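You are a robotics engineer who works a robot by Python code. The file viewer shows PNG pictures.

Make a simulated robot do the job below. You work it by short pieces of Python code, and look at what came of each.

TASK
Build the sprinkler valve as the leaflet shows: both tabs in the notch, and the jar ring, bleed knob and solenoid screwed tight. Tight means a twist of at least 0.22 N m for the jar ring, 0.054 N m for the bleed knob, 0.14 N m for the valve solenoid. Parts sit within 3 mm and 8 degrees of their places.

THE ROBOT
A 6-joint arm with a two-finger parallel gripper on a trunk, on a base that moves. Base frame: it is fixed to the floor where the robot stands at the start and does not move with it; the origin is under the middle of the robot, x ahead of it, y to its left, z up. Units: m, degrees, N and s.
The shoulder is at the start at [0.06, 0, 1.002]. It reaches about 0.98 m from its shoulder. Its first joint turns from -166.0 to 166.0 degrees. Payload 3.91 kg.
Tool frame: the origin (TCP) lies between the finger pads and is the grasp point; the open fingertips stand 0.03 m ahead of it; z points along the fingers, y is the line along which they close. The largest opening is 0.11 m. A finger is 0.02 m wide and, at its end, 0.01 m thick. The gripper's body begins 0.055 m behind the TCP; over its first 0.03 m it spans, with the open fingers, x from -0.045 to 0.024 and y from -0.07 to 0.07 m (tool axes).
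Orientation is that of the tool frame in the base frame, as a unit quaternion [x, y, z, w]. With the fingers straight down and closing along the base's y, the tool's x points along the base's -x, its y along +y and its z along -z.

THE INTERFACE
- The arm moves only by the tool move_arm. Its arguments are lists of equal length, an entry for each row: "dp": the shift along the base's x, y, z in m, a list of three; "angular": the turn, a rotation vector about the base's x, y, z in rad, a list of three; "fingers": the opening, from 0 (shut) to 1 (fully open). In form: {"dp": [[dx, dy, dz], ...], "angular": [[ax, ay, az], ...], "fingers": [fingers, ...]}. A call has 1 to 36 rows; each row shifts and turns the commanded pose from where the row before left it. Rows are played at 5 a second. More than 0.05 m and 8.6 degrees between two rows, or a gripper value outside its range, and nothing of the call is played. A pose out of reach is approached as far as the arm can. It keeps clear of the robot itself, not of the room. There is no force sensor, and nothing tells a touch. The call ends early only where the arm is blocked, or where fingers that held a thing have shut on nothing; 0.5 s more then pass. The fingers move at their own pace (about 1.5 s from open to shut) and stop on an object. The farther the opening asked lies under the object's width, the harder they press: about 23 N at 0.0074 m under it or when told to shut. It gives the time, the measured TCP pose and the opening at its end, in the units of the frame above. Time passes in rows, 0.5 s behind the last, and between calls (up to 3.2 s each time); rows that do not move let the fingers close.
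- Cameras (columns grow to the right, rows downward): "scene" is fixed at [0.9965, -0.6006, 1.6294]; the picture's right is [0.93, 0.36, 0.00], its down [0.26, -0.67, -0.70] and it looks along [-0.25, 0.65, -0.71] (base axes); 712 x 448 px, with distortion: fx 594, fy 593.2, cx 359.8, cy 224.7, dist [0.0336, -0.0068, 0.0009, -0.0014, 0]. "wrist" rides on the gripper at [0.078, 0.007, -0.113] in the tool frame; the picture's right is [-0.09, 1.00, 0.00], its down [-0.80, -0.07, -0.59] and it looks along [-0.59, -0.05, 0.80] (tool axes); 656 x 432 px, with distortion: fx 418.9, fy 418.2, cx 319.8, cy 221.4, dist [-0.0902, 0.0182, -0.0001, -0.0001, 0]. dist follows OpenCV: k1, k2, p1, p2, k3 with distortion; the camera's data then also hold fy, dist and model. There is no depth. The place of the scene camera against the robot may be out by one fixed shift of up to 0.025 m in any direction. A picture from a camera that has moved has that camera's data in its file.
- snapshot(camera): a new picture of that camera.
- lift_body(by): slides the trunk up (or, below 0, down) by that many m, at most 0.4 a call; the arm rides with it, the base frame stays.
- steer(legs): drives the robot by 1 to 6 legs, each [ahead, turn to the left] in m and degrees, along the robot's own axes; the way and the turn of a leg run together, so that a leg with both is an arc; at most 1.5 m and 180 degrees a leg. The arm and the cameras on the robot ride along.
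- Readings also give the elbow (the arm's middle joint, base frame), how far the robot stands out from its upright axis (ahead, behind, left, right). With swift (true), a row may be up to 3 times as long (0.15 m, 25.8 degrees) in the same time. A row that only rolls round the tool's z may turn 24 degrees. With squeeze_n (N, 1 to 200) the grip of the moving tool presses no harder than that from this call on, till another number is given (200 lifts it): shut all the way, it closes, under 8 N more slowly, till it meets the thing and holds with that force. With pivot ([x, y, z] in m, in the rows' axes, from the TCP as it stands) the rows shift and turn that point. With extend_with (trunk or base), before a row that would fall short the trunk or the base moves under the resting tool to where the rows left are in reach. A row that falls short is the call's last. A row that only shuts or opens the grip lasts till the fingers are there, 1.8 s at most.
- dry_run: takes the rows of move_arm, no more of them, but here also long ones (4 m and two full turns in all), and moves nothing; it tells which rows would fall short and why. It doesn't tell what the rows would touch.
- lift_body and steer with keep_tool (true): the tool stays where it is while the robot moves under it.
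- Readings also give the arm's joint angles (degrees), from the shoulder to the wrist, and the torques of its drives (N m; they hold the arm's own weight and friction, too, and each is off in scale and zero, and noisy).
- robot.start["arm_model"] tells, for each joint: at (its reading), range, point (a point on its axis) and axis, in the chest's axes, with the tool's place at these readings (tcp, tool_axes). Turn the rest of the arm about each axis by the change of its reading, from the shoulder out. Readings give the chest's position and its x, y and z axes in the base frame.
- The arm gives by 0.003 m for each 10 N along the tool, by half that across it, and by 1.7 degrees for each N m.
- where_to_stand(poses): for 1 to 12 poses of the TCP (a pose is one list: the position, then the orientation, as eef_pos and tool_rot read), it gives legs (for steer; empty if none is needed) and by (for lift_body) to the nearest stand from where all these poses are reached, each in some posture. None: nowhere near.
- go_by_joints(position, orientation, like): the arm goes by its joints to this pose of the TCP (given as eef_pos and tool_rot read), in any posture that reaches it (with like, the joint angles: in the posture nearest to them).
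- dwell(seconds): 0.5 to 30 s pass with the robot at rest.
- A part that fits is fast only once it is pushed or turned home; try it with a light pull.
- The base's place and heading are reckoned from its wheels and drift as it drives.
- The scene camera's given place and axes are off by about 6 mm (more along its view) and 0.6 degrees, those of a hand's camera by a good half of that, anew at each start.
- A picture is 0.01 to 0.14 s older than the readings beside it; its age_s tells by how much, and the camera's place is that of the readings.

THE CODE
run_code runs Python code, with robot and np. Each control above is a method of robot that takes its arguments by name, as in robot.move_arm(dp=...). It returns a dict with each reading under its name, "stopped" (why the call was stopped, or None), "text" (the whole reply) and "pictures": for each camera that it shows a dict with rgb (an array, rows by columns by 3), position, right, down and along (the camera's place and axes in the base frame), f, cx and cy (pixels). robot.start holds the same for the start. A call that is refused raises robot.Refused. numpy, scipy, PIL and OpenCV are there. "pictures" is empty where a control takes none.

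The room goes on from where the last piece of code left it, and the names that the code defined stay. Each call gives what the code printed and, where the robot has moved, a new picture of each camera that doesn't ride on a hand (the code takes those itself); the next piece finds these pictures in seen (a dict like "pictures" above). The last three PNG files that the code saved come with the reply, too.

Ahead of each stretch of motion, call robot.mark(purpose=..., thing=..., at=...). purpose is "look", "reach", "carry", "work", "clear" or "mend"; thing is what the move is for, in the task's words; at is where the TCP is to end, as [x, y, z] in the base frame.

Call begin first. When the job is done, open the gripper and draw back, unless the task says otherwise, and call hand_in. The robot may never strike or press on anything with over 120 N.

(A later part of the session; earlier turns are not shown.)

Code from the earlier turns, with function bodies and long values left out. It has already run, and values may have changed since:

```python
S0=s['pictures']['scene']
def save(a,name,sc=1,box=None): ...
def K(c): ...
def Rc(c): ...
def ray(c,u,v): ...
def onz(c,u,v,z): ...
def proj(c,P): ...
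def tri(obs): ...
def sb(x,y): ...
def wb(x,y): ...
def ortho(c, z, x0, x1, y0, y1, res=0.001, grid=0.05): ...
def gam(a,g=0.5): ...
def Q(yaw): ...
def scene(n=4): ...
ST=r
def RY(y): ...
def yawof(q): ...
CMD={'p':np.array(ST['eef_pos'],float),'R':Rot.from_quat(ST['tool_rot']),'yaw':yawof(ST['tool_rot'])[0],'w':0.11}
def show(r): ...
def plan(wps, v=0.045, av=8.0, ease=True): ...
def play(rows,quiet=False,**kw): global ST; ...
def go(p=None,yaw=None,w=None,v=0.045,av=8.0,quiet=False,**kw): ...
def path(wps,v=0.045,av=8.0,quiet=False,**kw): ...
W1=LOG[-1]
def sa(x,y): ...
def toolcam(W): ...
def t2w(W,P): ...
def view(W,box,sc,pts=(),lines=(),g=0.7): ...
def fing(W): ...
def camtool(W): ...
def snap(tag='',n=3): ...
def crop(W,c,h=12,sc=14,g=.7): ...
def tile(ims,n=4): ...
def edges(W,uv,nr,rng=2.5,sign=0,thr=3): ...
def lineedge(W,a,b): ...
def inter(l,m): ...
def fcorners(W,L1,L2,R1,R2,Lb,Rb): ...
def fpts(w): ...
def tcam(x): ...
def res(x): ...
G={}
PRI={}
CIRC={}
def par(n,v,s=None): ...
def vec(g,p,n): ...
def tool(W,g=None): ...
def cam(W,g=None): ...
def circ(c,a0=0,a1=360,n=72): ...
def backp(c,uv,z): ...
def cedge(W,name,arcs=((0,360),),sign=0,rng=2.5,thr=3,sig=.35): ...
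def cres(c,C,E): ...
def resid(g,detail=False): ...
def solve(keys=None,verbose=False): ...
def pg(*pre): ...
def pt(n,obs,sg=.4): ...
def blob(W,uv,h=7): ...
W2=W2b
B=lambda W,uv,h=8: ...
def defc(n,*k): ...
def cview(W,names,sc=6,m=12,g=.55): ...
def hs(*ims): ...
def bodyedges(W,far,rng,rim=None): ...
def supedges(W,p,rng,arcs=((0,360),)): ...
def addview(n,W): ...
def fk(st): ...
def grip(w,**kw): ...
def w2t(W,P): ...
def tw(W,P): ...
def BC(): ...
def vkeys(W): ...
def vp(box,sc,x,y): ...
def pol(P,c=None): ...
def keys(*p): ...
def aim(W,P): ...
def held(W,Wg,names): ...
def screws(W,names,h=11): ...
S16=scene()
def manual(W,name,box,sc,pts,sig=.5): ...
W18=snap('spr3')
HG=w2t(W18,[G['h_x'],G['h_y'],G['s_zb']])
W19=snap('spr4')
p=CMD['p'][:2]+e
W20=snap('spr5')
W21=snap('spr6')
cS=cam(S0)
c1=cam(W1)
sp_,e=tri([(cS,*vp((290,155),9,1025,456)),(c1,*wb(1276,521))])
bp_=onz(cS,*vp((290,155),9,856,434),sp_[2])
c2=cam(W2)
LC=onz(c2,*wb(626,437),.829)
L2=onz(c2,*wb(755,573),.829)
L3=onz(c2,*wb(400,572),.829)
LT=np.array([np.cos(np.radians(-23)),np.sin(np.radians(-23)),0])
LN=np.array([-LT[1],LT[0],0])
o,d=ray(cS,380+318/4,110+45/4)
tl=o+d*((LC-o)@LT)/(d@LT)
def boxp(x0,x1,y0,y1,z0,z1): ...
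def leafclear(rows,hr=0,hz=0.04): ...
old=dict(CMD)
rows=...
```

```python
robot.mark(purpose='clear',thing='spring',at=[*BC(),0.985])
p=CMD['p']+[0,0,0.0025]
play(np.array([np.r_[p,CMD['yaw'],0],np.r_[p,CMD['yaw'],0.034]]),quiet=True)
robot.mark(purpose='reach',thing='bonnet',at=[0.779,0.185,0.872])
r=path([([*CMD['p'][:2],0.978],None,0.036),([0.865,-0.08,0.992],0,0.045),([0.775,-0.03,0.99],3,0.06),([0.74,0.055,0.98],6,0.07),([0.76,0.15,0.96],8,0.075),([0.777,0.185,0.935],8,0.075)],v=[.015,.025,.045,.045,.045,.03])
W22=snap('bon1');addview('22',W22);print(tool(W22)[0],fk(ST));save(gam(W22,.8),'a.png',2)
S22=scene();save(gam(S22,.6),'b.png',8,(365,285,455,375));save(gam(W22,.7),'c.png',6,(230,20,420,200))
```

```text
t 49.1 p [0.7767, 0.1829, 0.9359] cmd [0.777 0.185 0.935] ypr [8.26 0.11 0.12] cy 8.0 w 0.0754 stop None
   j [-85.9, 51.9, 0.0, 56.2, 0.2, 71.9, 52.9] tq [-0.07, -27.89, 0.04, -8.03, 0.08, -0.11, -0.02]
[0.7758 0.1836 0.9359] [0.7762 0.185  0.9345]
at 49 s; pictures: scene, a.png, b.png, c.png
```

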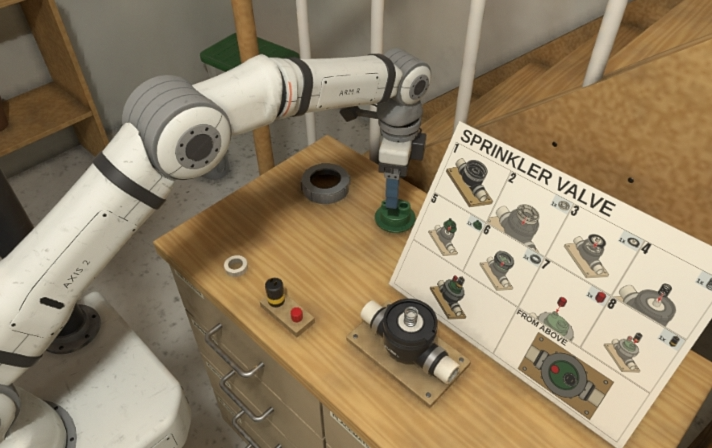

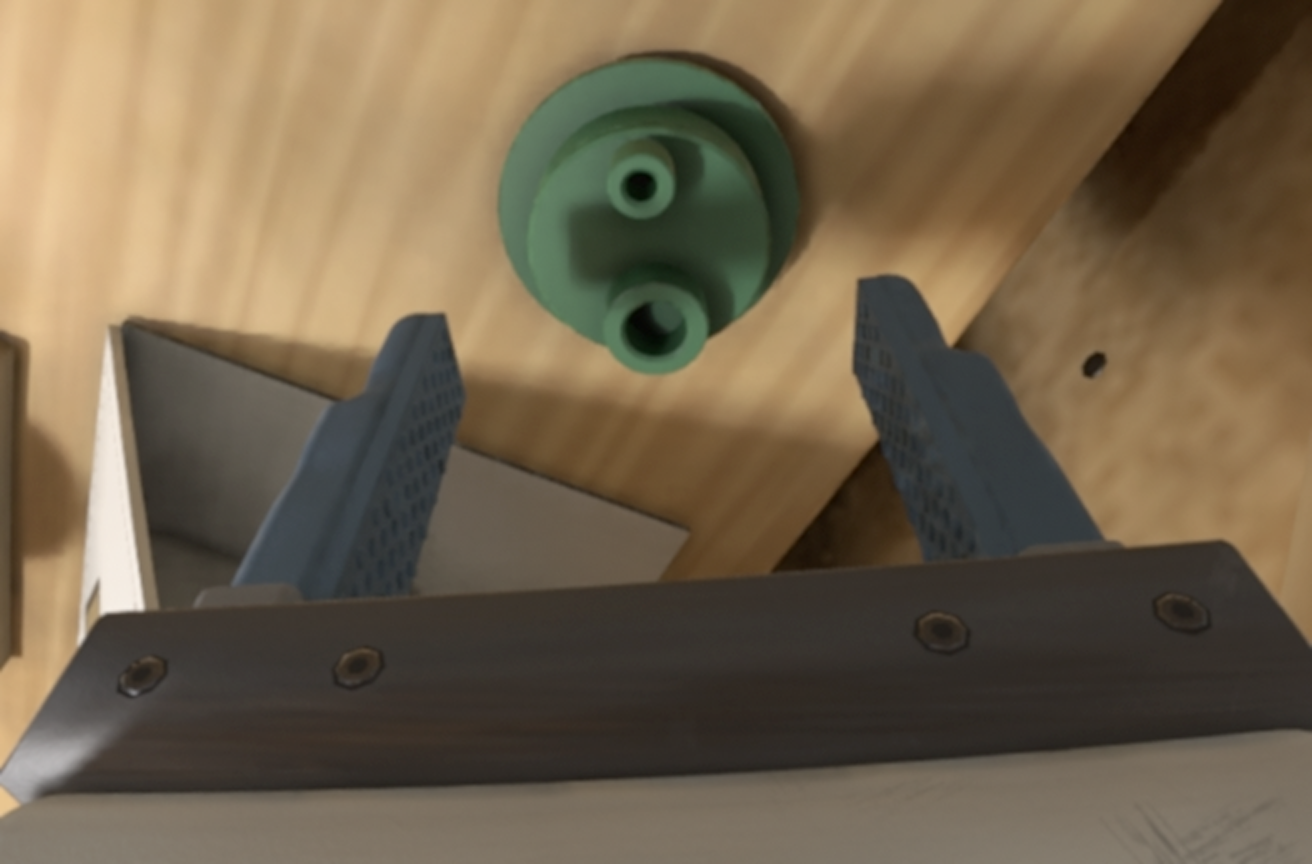

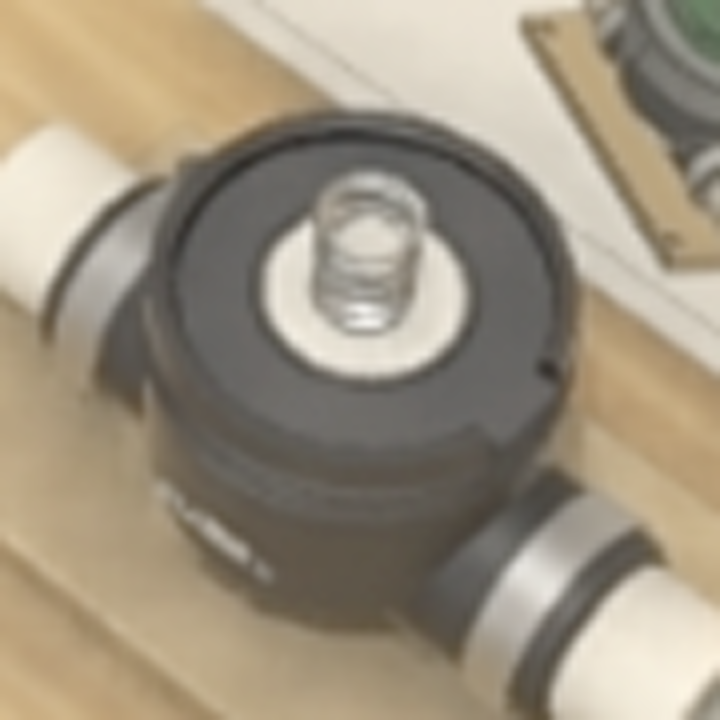

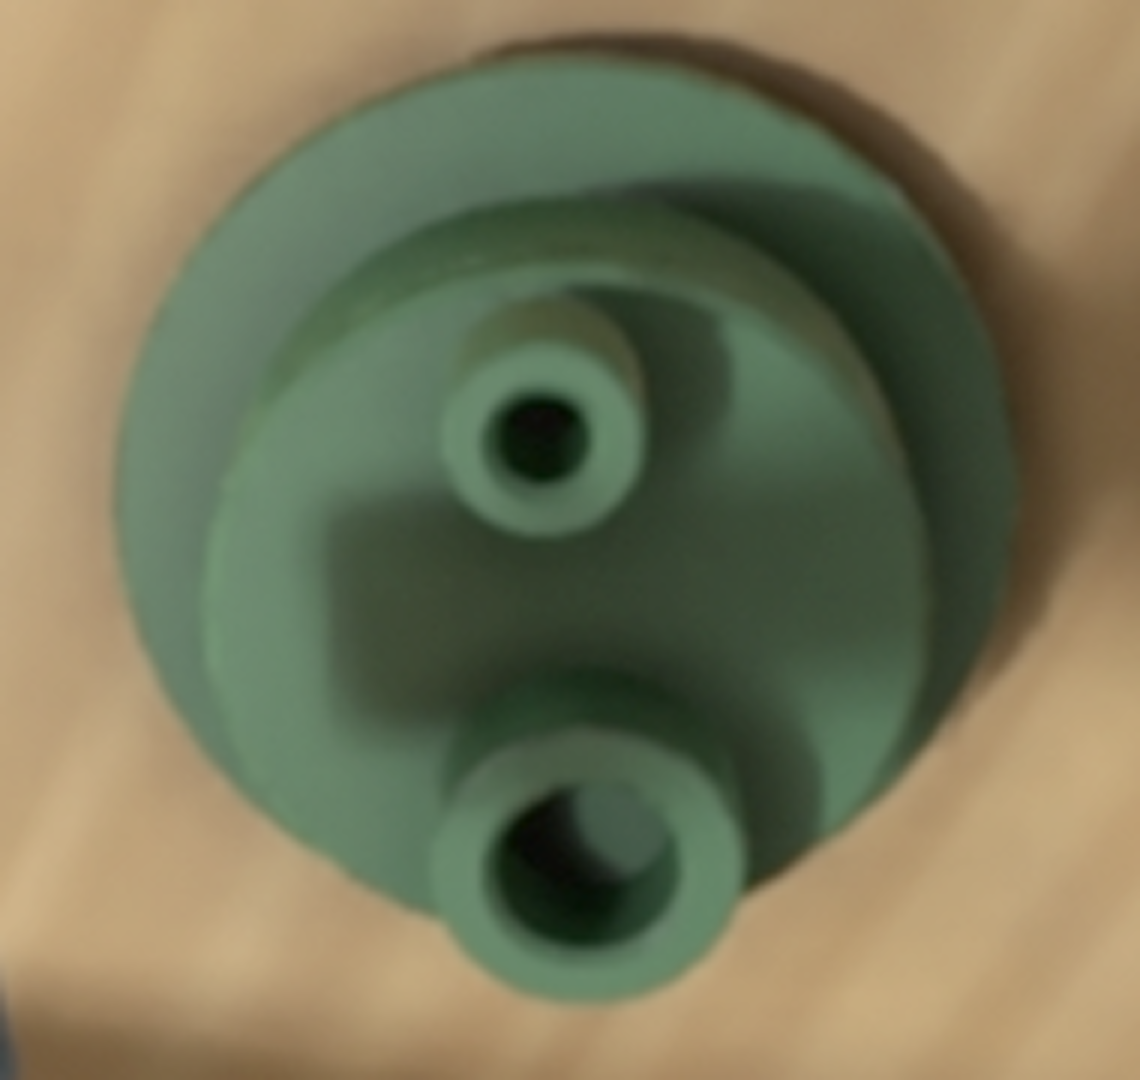

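```python
c22=cam(W22);bx=(230,20)
sp_,e=tri([(cS,*vp((290,155),9,1025,456)),(c22,*vp(bx,6,587,862))]);print(sp_,e)
bp_,e=tri([(cS,*vp((290,155),9,856,434)),(c22,*vp(bx,6,542,438))]);print(bp_,e,pol(sp_,bp_))
for n,v in dict(n_x=.7794,n_y=.185,n_zf=.834,n_rf=.0345,n_zd=.857,n_rd=.025,n_sx=sp_[0],n_sy=sp_[1],n_sz=sp_[2],n_sro=.011,n_sri=.007,n_bx=bp_[0],n_by=bp_[1],n_bz=bp_[2],n_bro=.0065,n_bri=.0033).items(): par(n,v,.02)
defc('nf','n_x','n_y','n_zf','n_rf');defc('nd','n_x','n_y','n_zd','n_rd');defc('ndb','n_x','n_y','n_zf','n_rd')
for a in 'sb':
    defc('n%so'%a,'n_%sx'%a,'n_%sy'%a,'n_%sz'%a,'n_%sro'%a);defc('n%si'%a,'n_%sx'%a,'n_%sy'%a,'n_%sz'%a,'n_%sri'%a);defc('n%sb'%a,'n_%sx'%a,'n_%sy'%a,'n_zd','n_%sro'%a)
manual(W22,'nf',bx,6,[(113,500),(190,255),(370,103),(570,52),(800,118),(960,280),(1020,490),(960,700),(175,715)])
manual(W22,'nd',bx,6,[(203,600),(290,385),(430,283),(570,258),(780,320),(900,470),(930,610),(830,835),(300,835),(420,912)])
manual(W22,'ndb',bx,6,[(300,325),(420,228),(560,195)])
solve(keys('n_'))
NN=['nf','nd','ndb','nso','nsi','nbo','nbi']
for rng in (2.5,1.5):
    cedge(W22,'nf',[(70,305)],0,rng);cedge(W22,'nso',[(0,360)],0,rng);cedge(W22,'nsi',[(-90,90)],1,rng);cedge(W22,'nbo',[(-60,230)],0,rng);cedge(W22,'nbi',[(0,360)],1,rng)
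    cedge(S0,'nf',[(175,215)],1,rng);cedge(S0,'nsi',[(0,360)],1,rng*.7);cedge(S0,'nbi',[(0,360)],1,rng*.6);cedge(S0,'nd',[(80,135)],1,rng);cedge(S0,'nso',[(30,110)],1,rng)
    cedge(W1,'nsi',[(0,360)],1,rng)
    solve(keys('n_')+vkeys(W22))
pg('n_','v22');print(pol([G['n_sx'],G['n_sy']],[G['n_bx'],G['n_by']]),pol([G['n_sx'],G['n_sy']],[G['n_x'],G['n_y']]),pol([G['n_bx'],G['n_by']],[G['n_x'],G['n_y']]))
save(hs(cview(W22,NN,5,10,.8),cview(S0,NN,10,6,.8),cview(W1,NN,4,10,.8)),'a.png')
```

```text
[0.7937 0.1861 0.8684] [np.float64(0.0003), np.float64(0.0003)]
[0.7592 0.1806 0.8685] [np.float64(0.0), np.float64(0.0)] (9.1, 0.035)
v22_0=0.0(0.3) v22_1=0.4(0.4) v22_2=-0.5(0.5) v22_3=0.3(1.3) v22_4=0.1(1.4) v22_5=0.0(1.4) n_x=778.7(0.2) n_y=184.0(0.4) n_zf=834.9(0.7) n_rf=39.2(0.2) n_zd=856.2(0.5) n_rd=28.9(0.1) n_sx=793.8(0.1) n_sy=186.3(0.4) n_sz=868.7(0.3) n_sro=12.3(0.1) n_sri=7.2(0.1) n_bx=758.9(0.2) n_by=180.8(0.4) n_bz=869.3(0.4) n_bro=7.0(0.1) n_bri=3.6(0.1)
(9.0, 0.0354) (8.8, 0.0153) (-170.8, 0.02)
at 49 s; pictures: a.png
```

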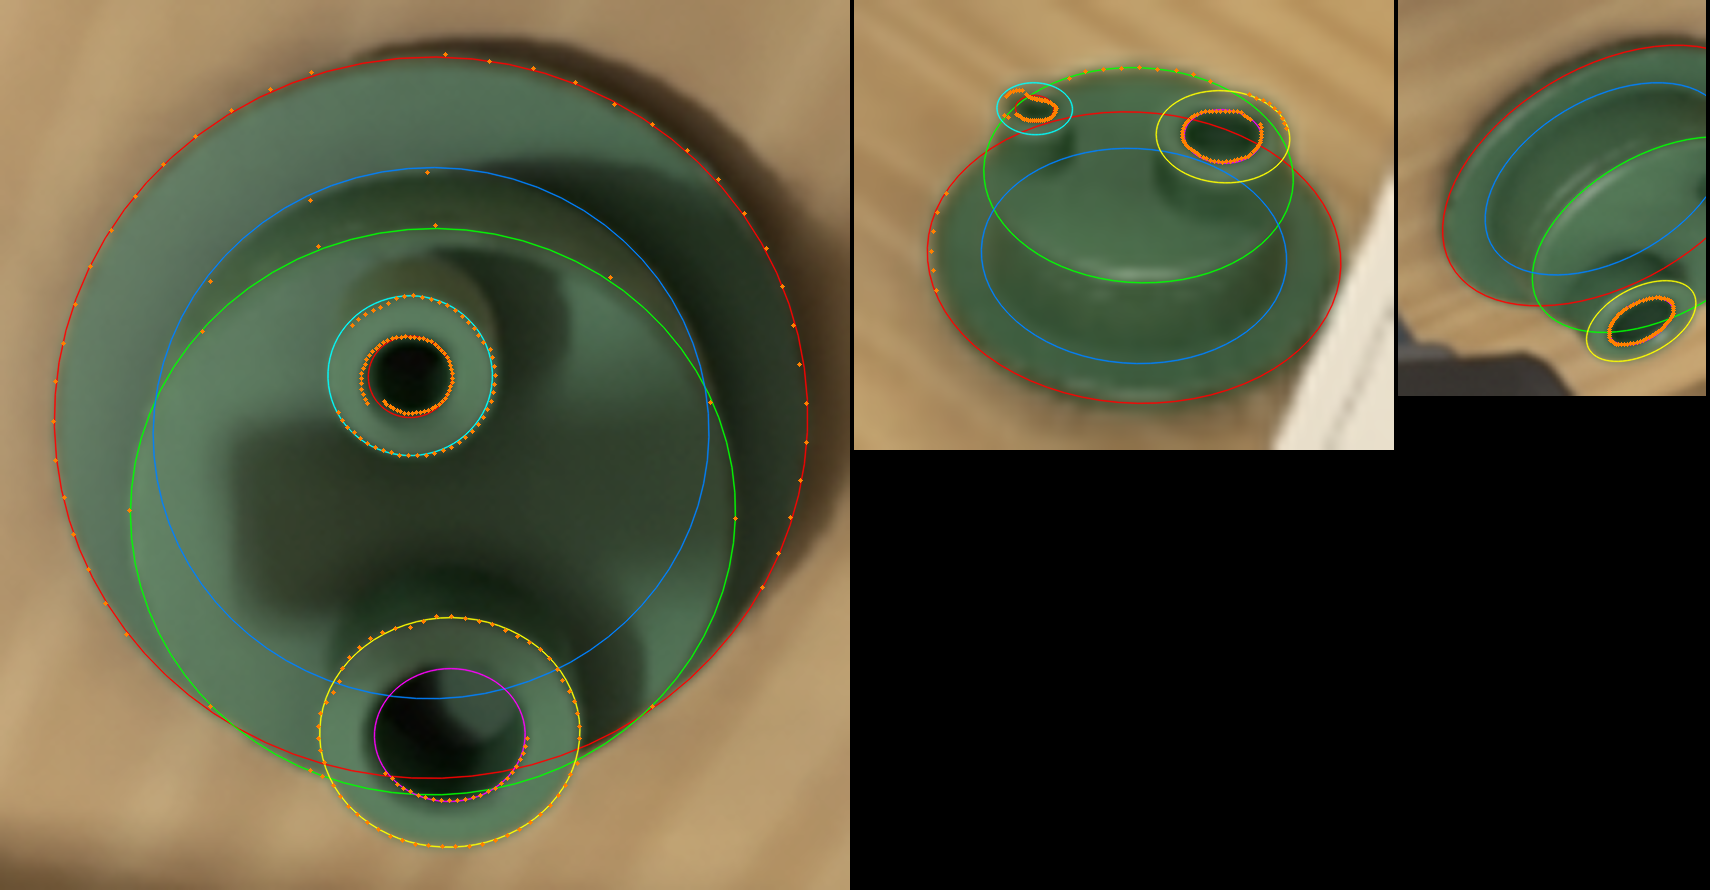

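```python
r=go(aim(W22,[G['n_x'],G['n_y'],0.8735])+[-0.0004,-0.0008,0],8,0.071,v=0.018)
W23=snap('bon2');addview('23',W23);print(tool(W23)[0],fk(ST))
def bonedges(W,p,yaw,rng):
    cedge(W,p+'f',[(yaw+115,yaw+250)],0,rng);cedge(W,p+'so',[(yaw-80,yaw+80)],1,rng);cedge(W,p+'si',[(yaw-80,yaw+80)],1,rng);cedge(W,p+'bo',[(0,360)],0,rng,2);cedge(W,p+'d',[(yaw+25,yaw+45),(yaw-45,yaw-25)],1,rng)
for rng in (4,1.5): bonedges(W23,'n',8,rng);solve(vkeys(W23))
print(tool(W23)[0],w2t(W23,[G['n_x'],G['n_y'],G['s_zb']]))
save(cview(W23,NN,5,25,.7),'a.png')
```

```text
t 50.5 p [0.7791, 0.1835, 0.8735] cmd [0.7795 0.1842 0.8731] ypr [8.26 0.11 0.12] cy 8.0 w 0.071 stop None
   j [-85.6, 55.4, 0.0, 59.3, 0.2, 65.3, 52.6] tq [-0.08, -28.51, -0.21, -7.99, 0.1, -0.12, -0.01]
[0.7795 0.1833 0.8731] [0.78   0.1842 0.8723]
[0.7795 0.1832 0.8725] [0.0006 0.0008 0.0432]
at 50 s; pictures: scene, a.png
```

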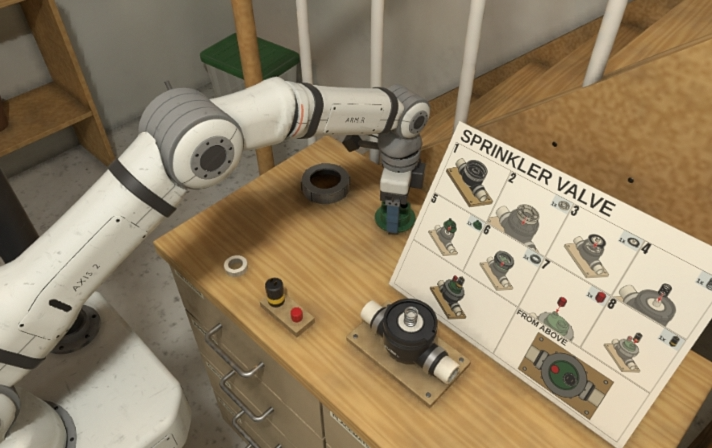

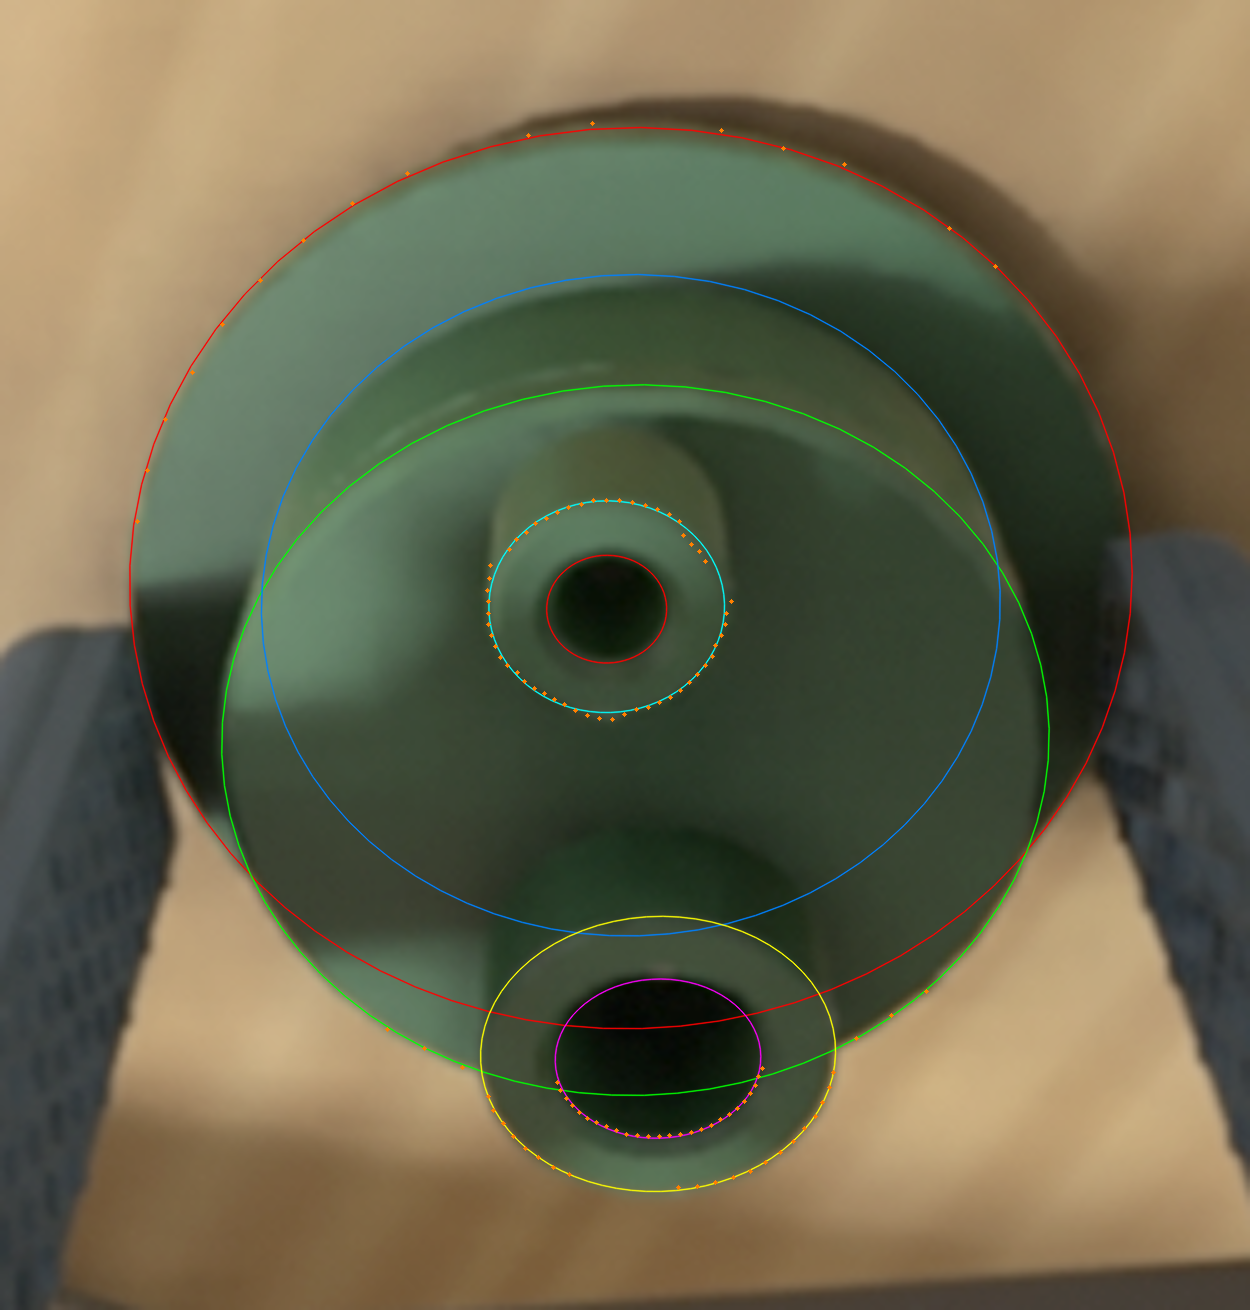

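```python
r=grip(0,squeeze_n=22)
W24=snap('bon3');addview('24',W24)
for rng in (4,1.5): bonedges(W24,'n',8,rng);solve(vkeys(W24))
for i in range(2): PRI['v24_%d'%i]=(0,.003)
PRI['v24_5']=(0,.03);solve(vkeys(W24))
HN=w2t(W24,[G['n_x'],G['n_y'],G['s_zb']]);print(HN,yawof(tool(W24)[1].as_quat()))
save(cview(W24,NN,5,25,.7),'a.png')
wp=[([0.777,0.183,0.90],8,None),([0.745,0.12,0.96],2,None),([0.74,0.02,1.0],-7,None),([0.80,-0.06,1.012],-16,None),([*BC(),1.008],-24,None)]
print(leafclear(plan(wp,v=[.02,.035,.04,.04,.03]),.04))
```

```text
t 51.6 p [0.7792, 0.1837, 0.8733] cmd [0.7795 0.1842 0.8731] ypr [8.26 0.11 0.12] cy 8.0 w 0.057 stop None
   j [-85.6, 55.4, 0.0, 59.2, 0.2, 65.4, 52.6] tq [-0.26, -27.96, -0.14, -7.61, 0.19, -0.21, -0.02]
[ 0.0006 -0.0001  0.043 ] [8.2619 0.1632 0.1429]
[0.023 0.025 0.032 0.04  0.054 0.06  0.072 0.083 0.077 0.09  0.093 0.091
 0.088 0.086]
at 52 s; pictures: scene, a.png
```

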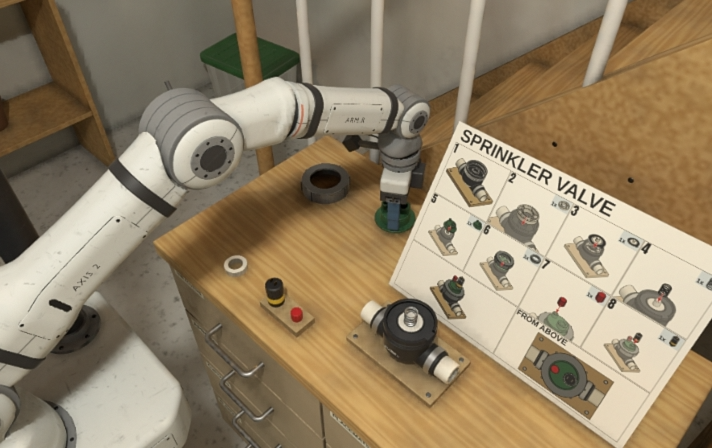

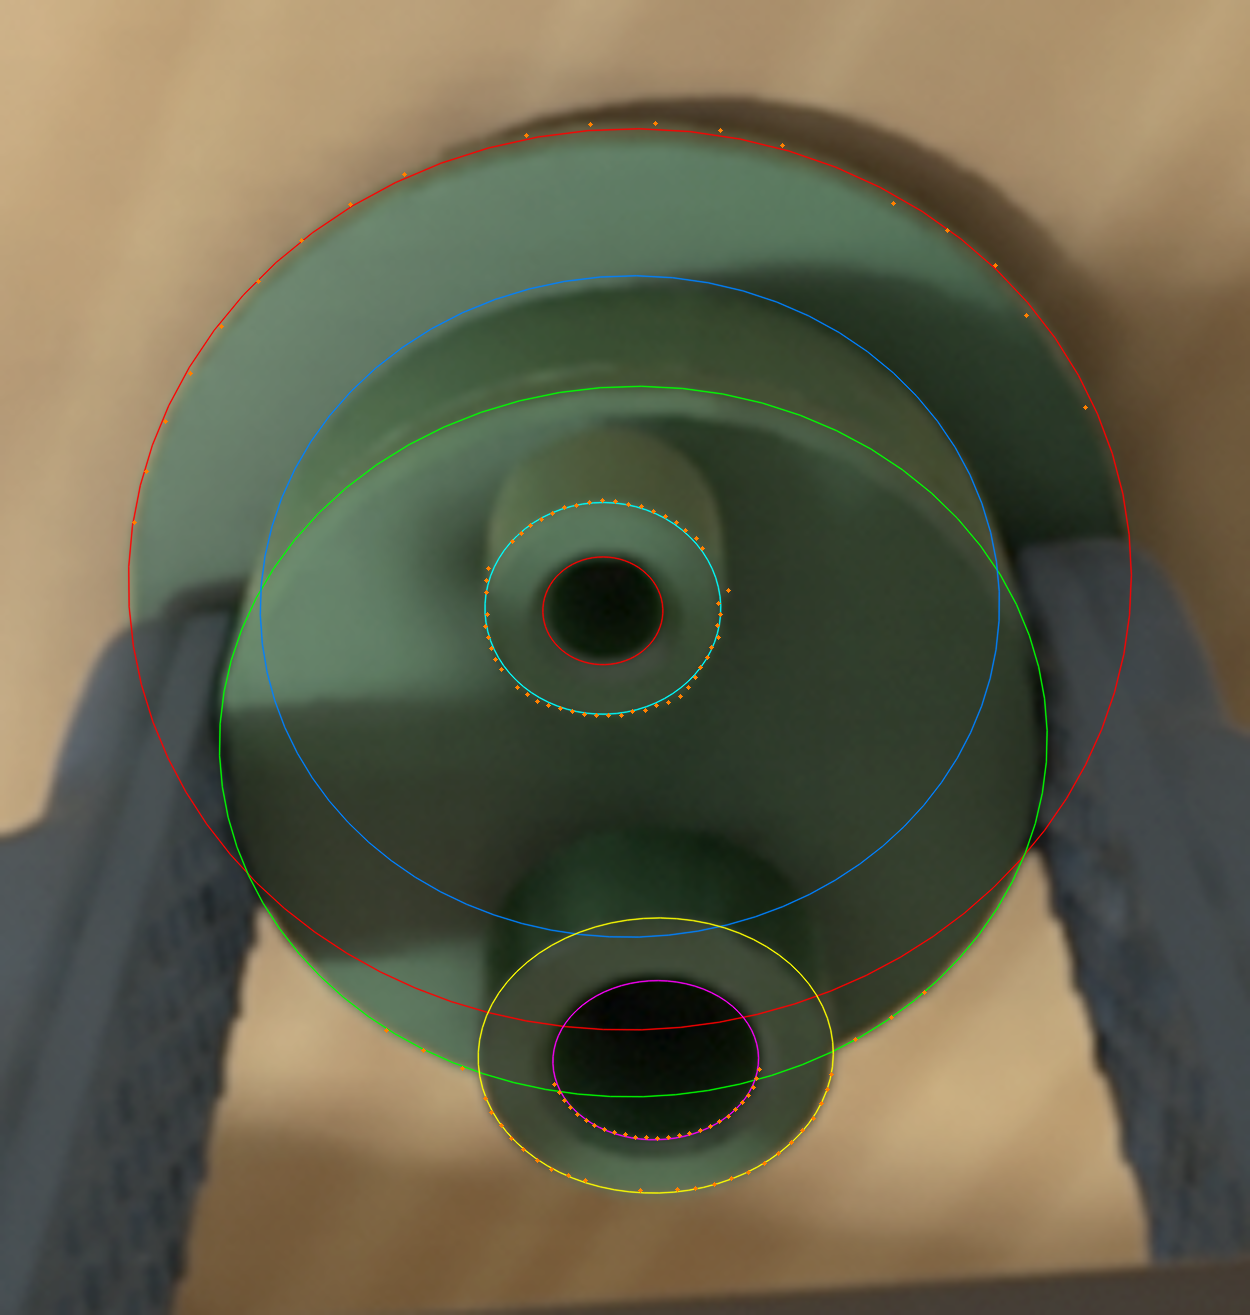

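```python
robot.mark(purpose='carry',thing='bonnet onto the valve body, tab in the notch',at=[*BC(),0.952])
wp=[([0.777,0.183,0.90],8,None),([0.745,0.12,0.96],2,None),([0.74,0.02,1.0],-7,None),([0.80,-0.06,1.01],-16,None),([0.87,-0.083,1.008],-22,None),([*(BC()+[.0007,0]),0.998],-24.1,None)]
r=path(wp,v=[.02,.035,.04,.04,.03,.015])
W25=snap('bon4');addview('25',W25);print(tool(W25)[0],fk(ST))
save(view(cam(W25),(180,0,480,290),4,lines=held(W25,W24,['nf','nso'])+[circ(CIRC[k](G)) for k in ('rimo','rimi','iw')],g=.7),'a.png');save(W25,'b.png',2)
S25=scene();save(gam(S25,.6),'c.png',9,(365,265,455,375))
```

```text
t 55.1 p [0.886, -0.0885, 0.9953] cmd [ 0.8874 -0.0874  0.998 ] ypr [-23.9   0.    0. ] cy -24.1 w 0.057 stop None
   j [-62.1, 27.6, 0.0, 89.9, -0.1, 62.4, 61.4] tq [-0.5, -21.51, -0.09, -8.43, -0.02, -0.1, 0.02]
[ 0.8863 -0.0868  0.9952] [ 0.8876 -0.0873  0.9962]
at 55 s; pictures: scene, a.png, b.png, c.png
```

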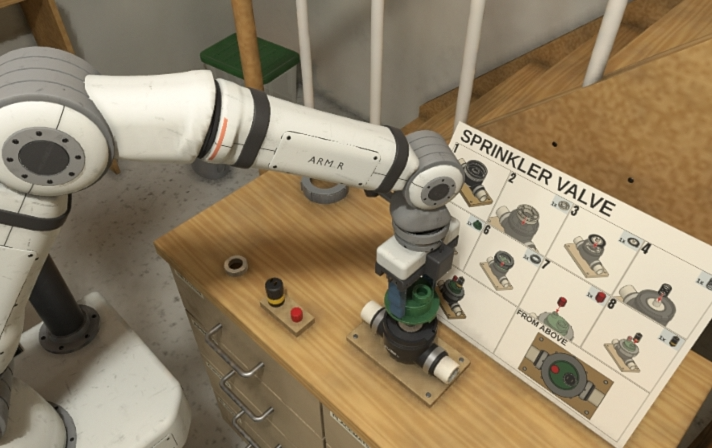

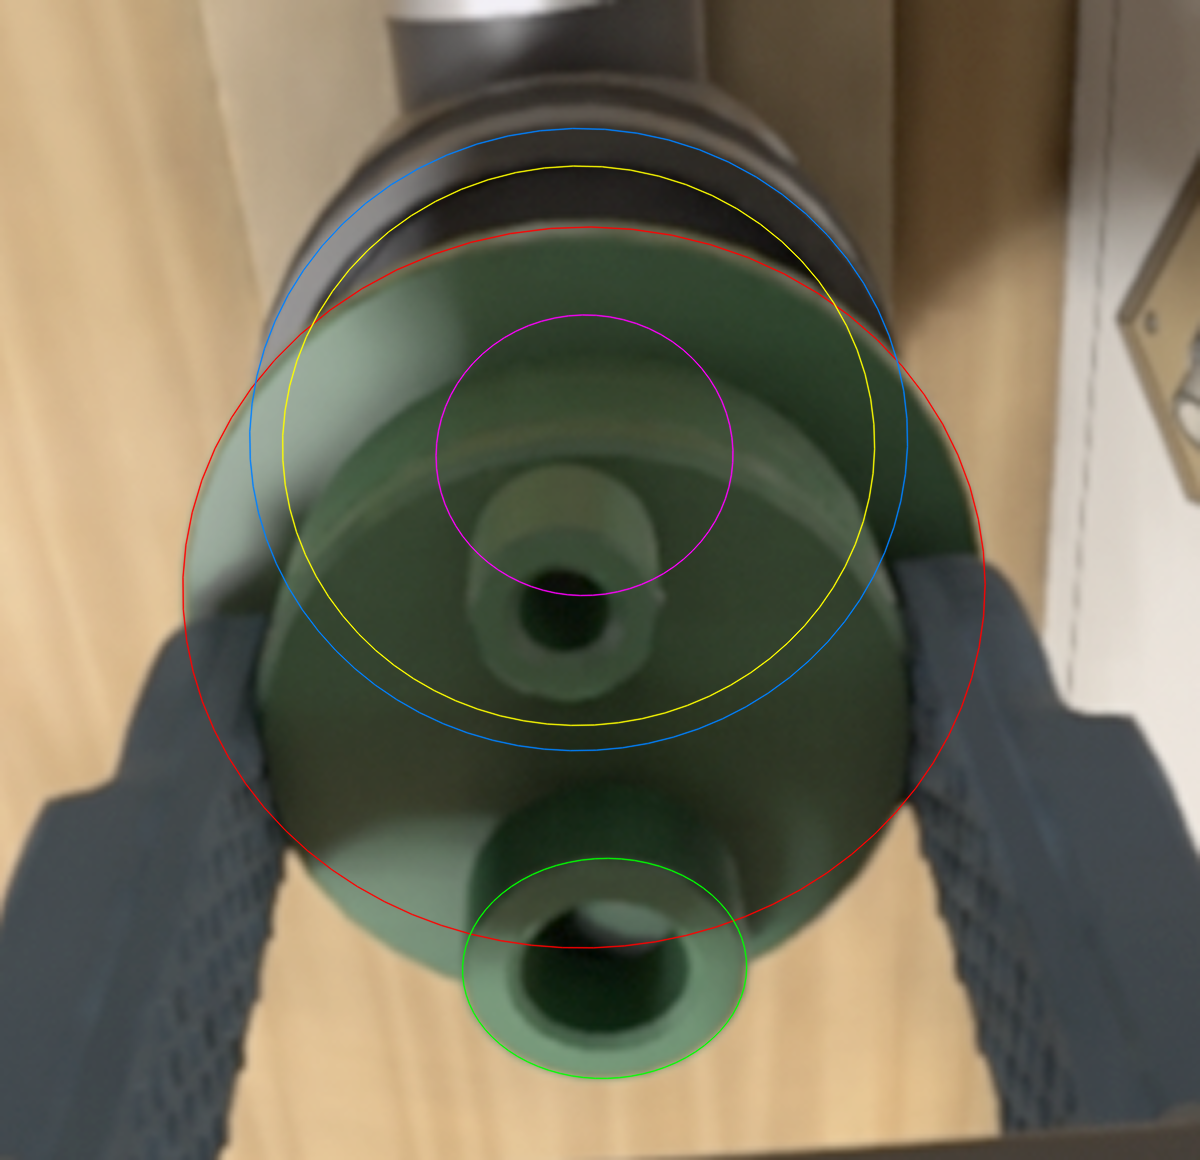

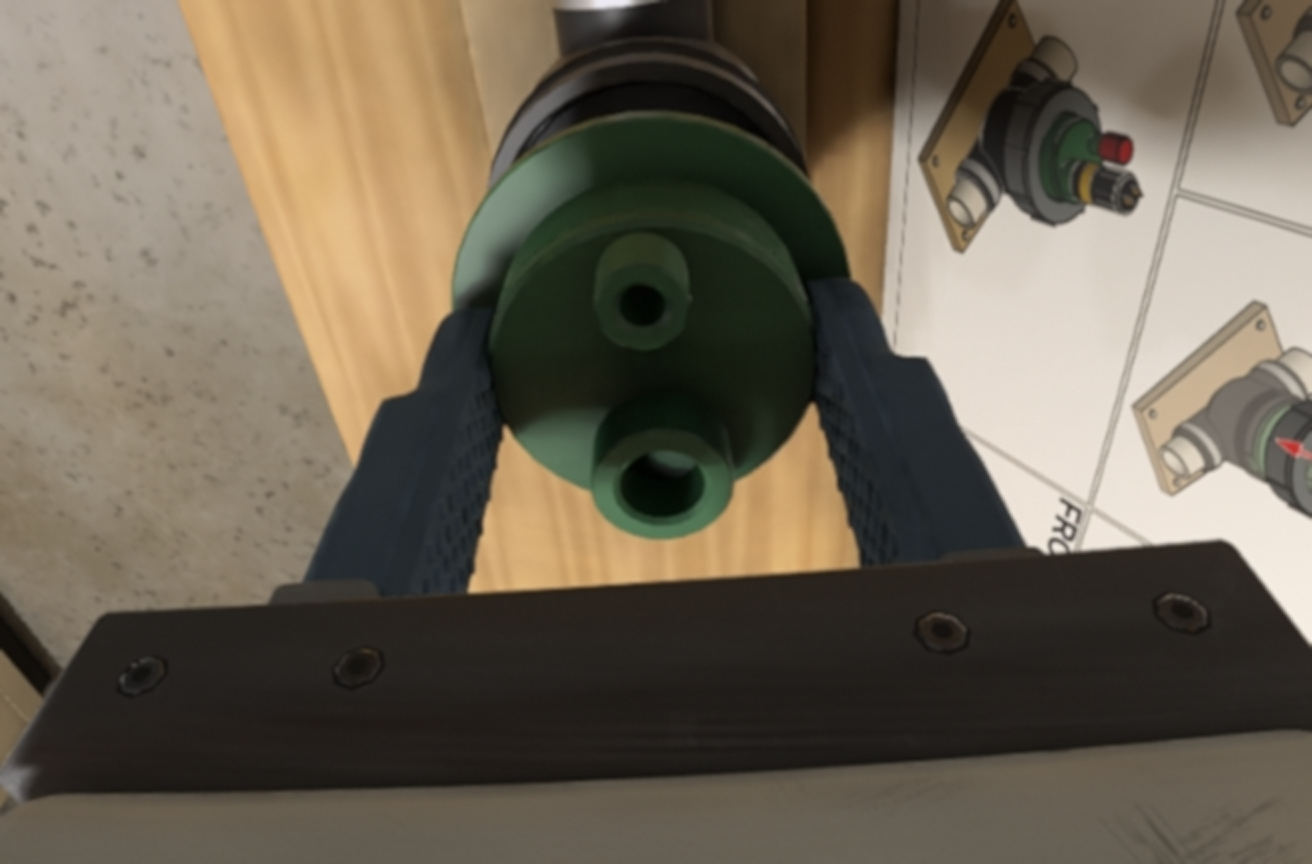

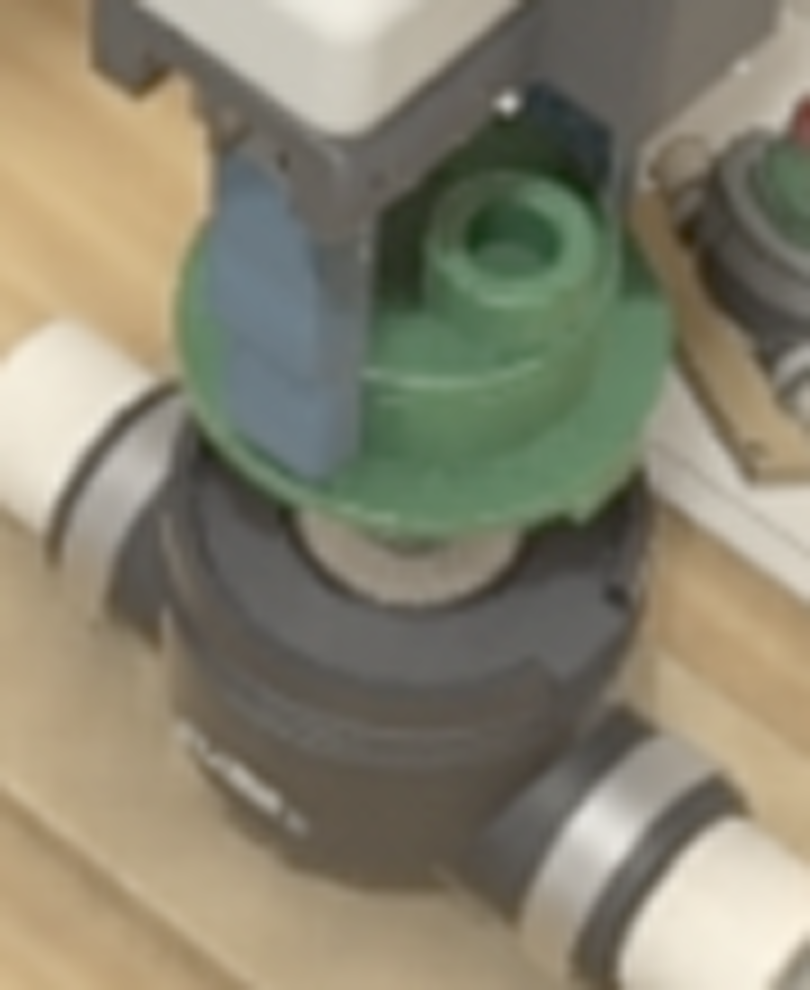

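```python
def addfk(W):
    # blend the joint-angle estimate in
    W['p0']=W['p0']*.45+.55*(fk(W['st'])+[-.0003,0,0.0002])
addfk(W25)
for rng in (3,1.5):
    cedge(W25,'rimo',[(125,170)],1,rng,2);cedge(W25,'rimi',[(150,205)],1,rng,1.5);solve(vkeys(W25))
e=BC()-tw(W25,HN)[:2];print(e,tool(W25)[0],tw(W25,HN))
r=go(np.r_[CMD['p'][:2]+e,0.9615],v=0.011)
W26=snap('bon5');addview('26',W26);addfk(W26);print(tool(W26)[0],BC()-tw(W26,HN)[:2],tw(W26,HN))
save(view(cam(W26),(180,0,480,290),4,lines=held(W26,W24,['nf','nso'])+[circ(CIRC[k](G)) for k in ('rimo','rimi')],pts=[[vec(G,k,3) for k in ('pA','pB','pC','pE')]],g=.7),'a.png')
S26=scene();save(view(cam(S26),(365,275,455,375),10,lines=held(W26,W24,['nf','nso'])+[circ(CIRC['rimo'](G))],g=.6),'c.png')
```

```text
[ 0.0002 -0.001 ] [ 0.8871 -0.0866  0.9955] [ 0.8865 -0.0864  0.9525]
t 56.4 p [0.888, -0.0899, 0.9601] cmd [ 0.8877 -0.0884  0.9615] ypr [-23.9   0.    0. ] cy -24.1 w 0.057 stop None
   j [-62.0, 29.7, 0.0, 92.6, -0.1, 57.7, 61.2] tq [0.14, -21.18, 0.19, -7.55, 0.13, -0.12, -0.04]
[ 0.8876 -0.0887  0.9599] [-0.0003  0.0011] [ 0.887  -0.0885  0.9168]
at 56 s; pictures: scene, a.png, c.png
```

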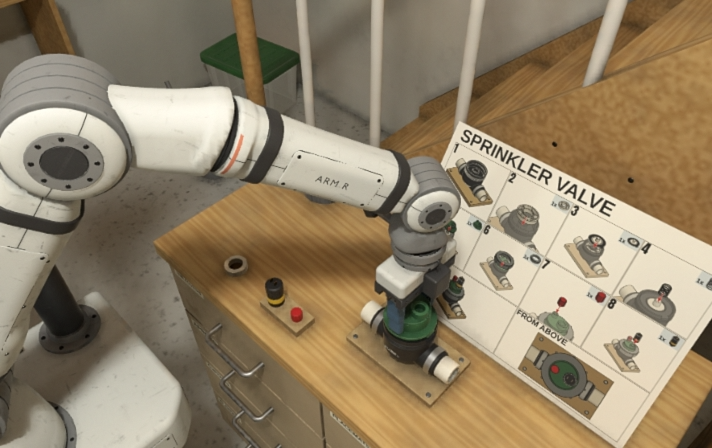

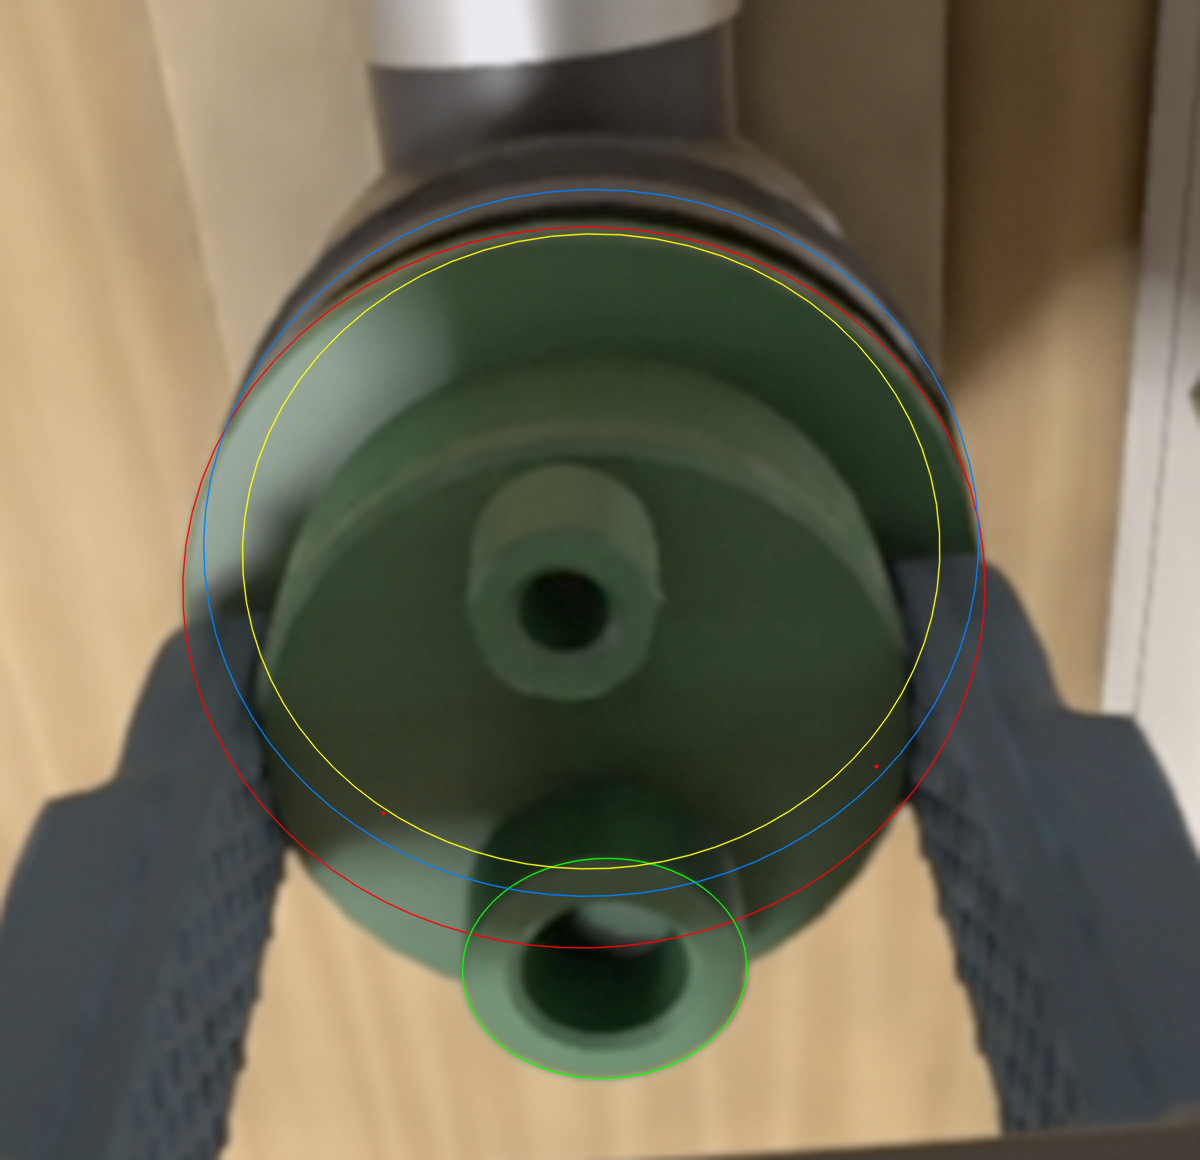

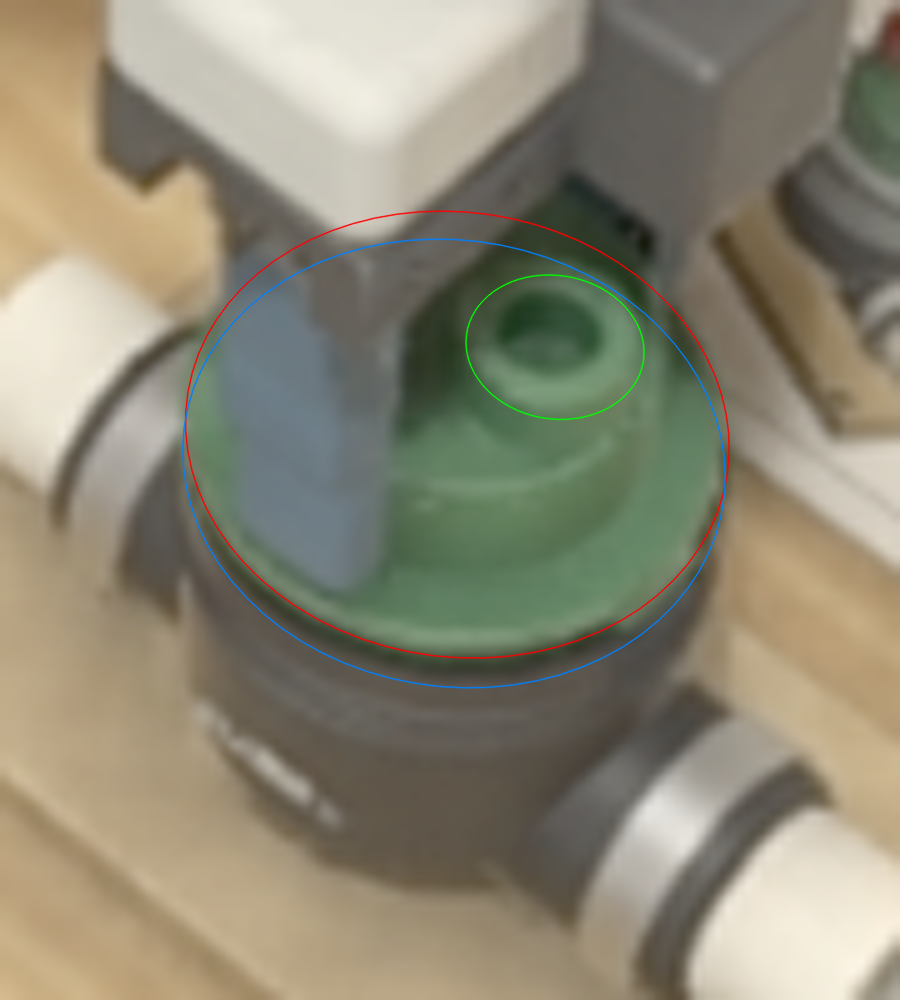

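```python
for i in range(2): PRI['v26_%d'%i]=(0,.001)
for rng in (4,1.5):
    cedge(W26,'rimo',[(108,200)],1,rng,3);solve(vkeys(W26))
e=BC()-tw(W26,HN)[:2];print(e,tool(W26)[0],tw(W26,HN),fk(ST))
save(view(cam(W26),(210,20,440,140),6,lines=held(W26,W24,['nf'])+[circ(CIRC[k](G)) for k in ('rimo',)],g=.55),'a.png')
# plate side edges as a check on sideways place
for W,a,b in [(W26,((160,40),(215,300)),((948,40),(943,300))),(W25,((210,40),(255,270)),((893,30),(890,240)))]:
    o=[]
    for u,v in (a,b):
        u=np.array(vp((180,0),4,*u));v=np.array(vp((180,0),4,*v));uv=u+np.linspace(0,1,15)[:,None]*(v-u);E,_=edges(W,uv,np.tile([1.,0],(15,1)),3,0,1.5)
        o.append(np.median((backp(cam(W),E,.8402)[:,:2]-BC())@LN[:2]))
    print(o)
```

```text
[0.0006 0.0005] [ 0.8867 -0.0881  0.9598] [ 0.8862 -0.0878  0.9167] [ 0.8875 -0.0886  0.9595]
[np.float64(-0.04929551364588742), np.float64(0.04952532169370173)]
[np.float64(-0.04898148058505413), np.float64(0.050090625982717366)]
at 56 s; pictures: a.png
```

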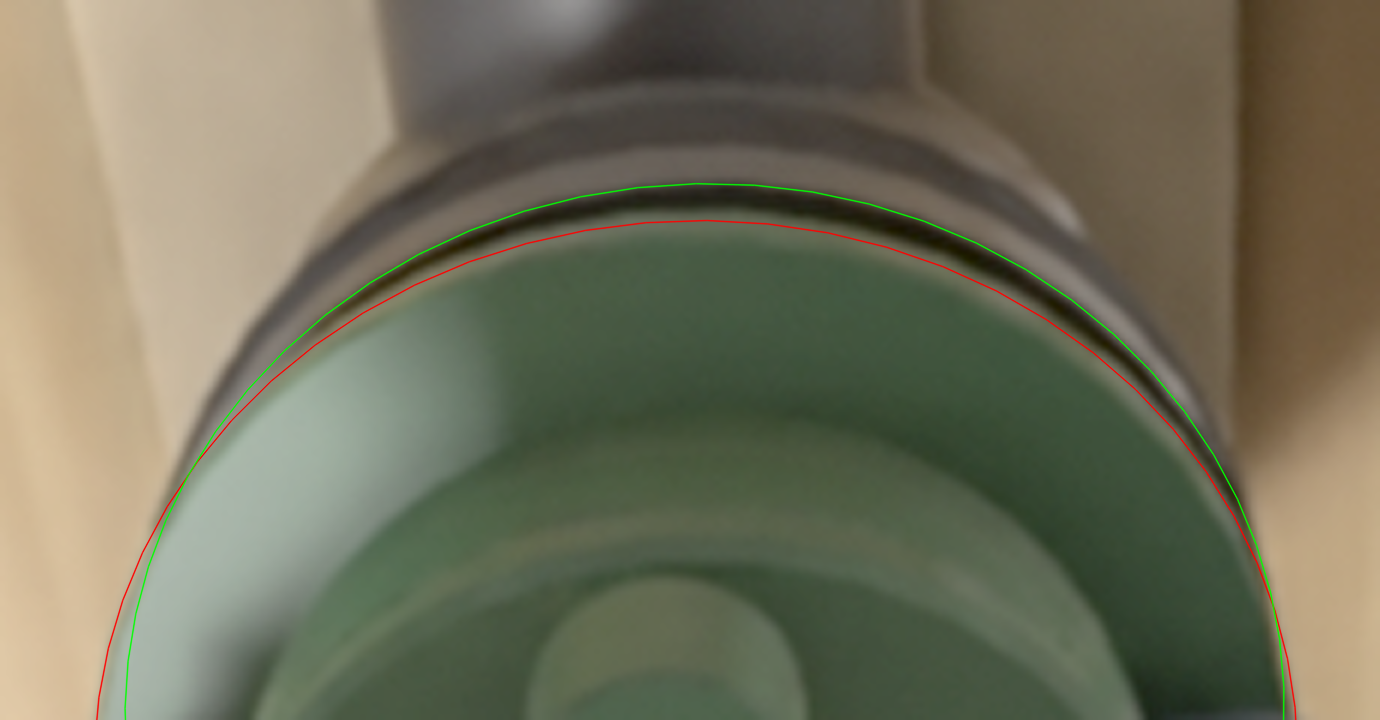

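```python
p=CMD['p'][:2]+[0.0005,0.0005]
r=path([(np.r_[p,0.9595],None,None),(np.r_[p,0.9500],None,None)],v=0.0035)
W27=snap('bon6');addview('27',W27);addfk(W27);print(tool(W27)[0],BC()-tw(W27,HN)[:2],tw(W27,HN))
save(view(cam(W27),(180,0,480,290),4,lines=held(W27,W24,['nf','nso'])+[circ(CIRC[k](G)) for k in ('rimo',)],g=.7),'a.png')
S27=scene();save(view(cam(S27),(365,275,455,375),10,g=.6),'c.png')
```

```text
t 57.6 p [0.888, -0.0885, 0.9539] cmd [ 0.8882 -0.0879  0.95  ] ypr [-23.77   0.02   0.11] cy -24.1 w 0.057 stop None
   j [-61.9, 30.4, 0.0, 92.5, 0.0, 57.1, 61.0] tq [-0.78, -14.26, -0.11, -4.34, 0.06, -0.23, 0.06]
[ 0.8889 -0.0878  0.9538] [-0.0016  0.0002] [ 0.8883 -0.0876  0.9108]
at 58 s; pictures: scene, a.png, c.png
```

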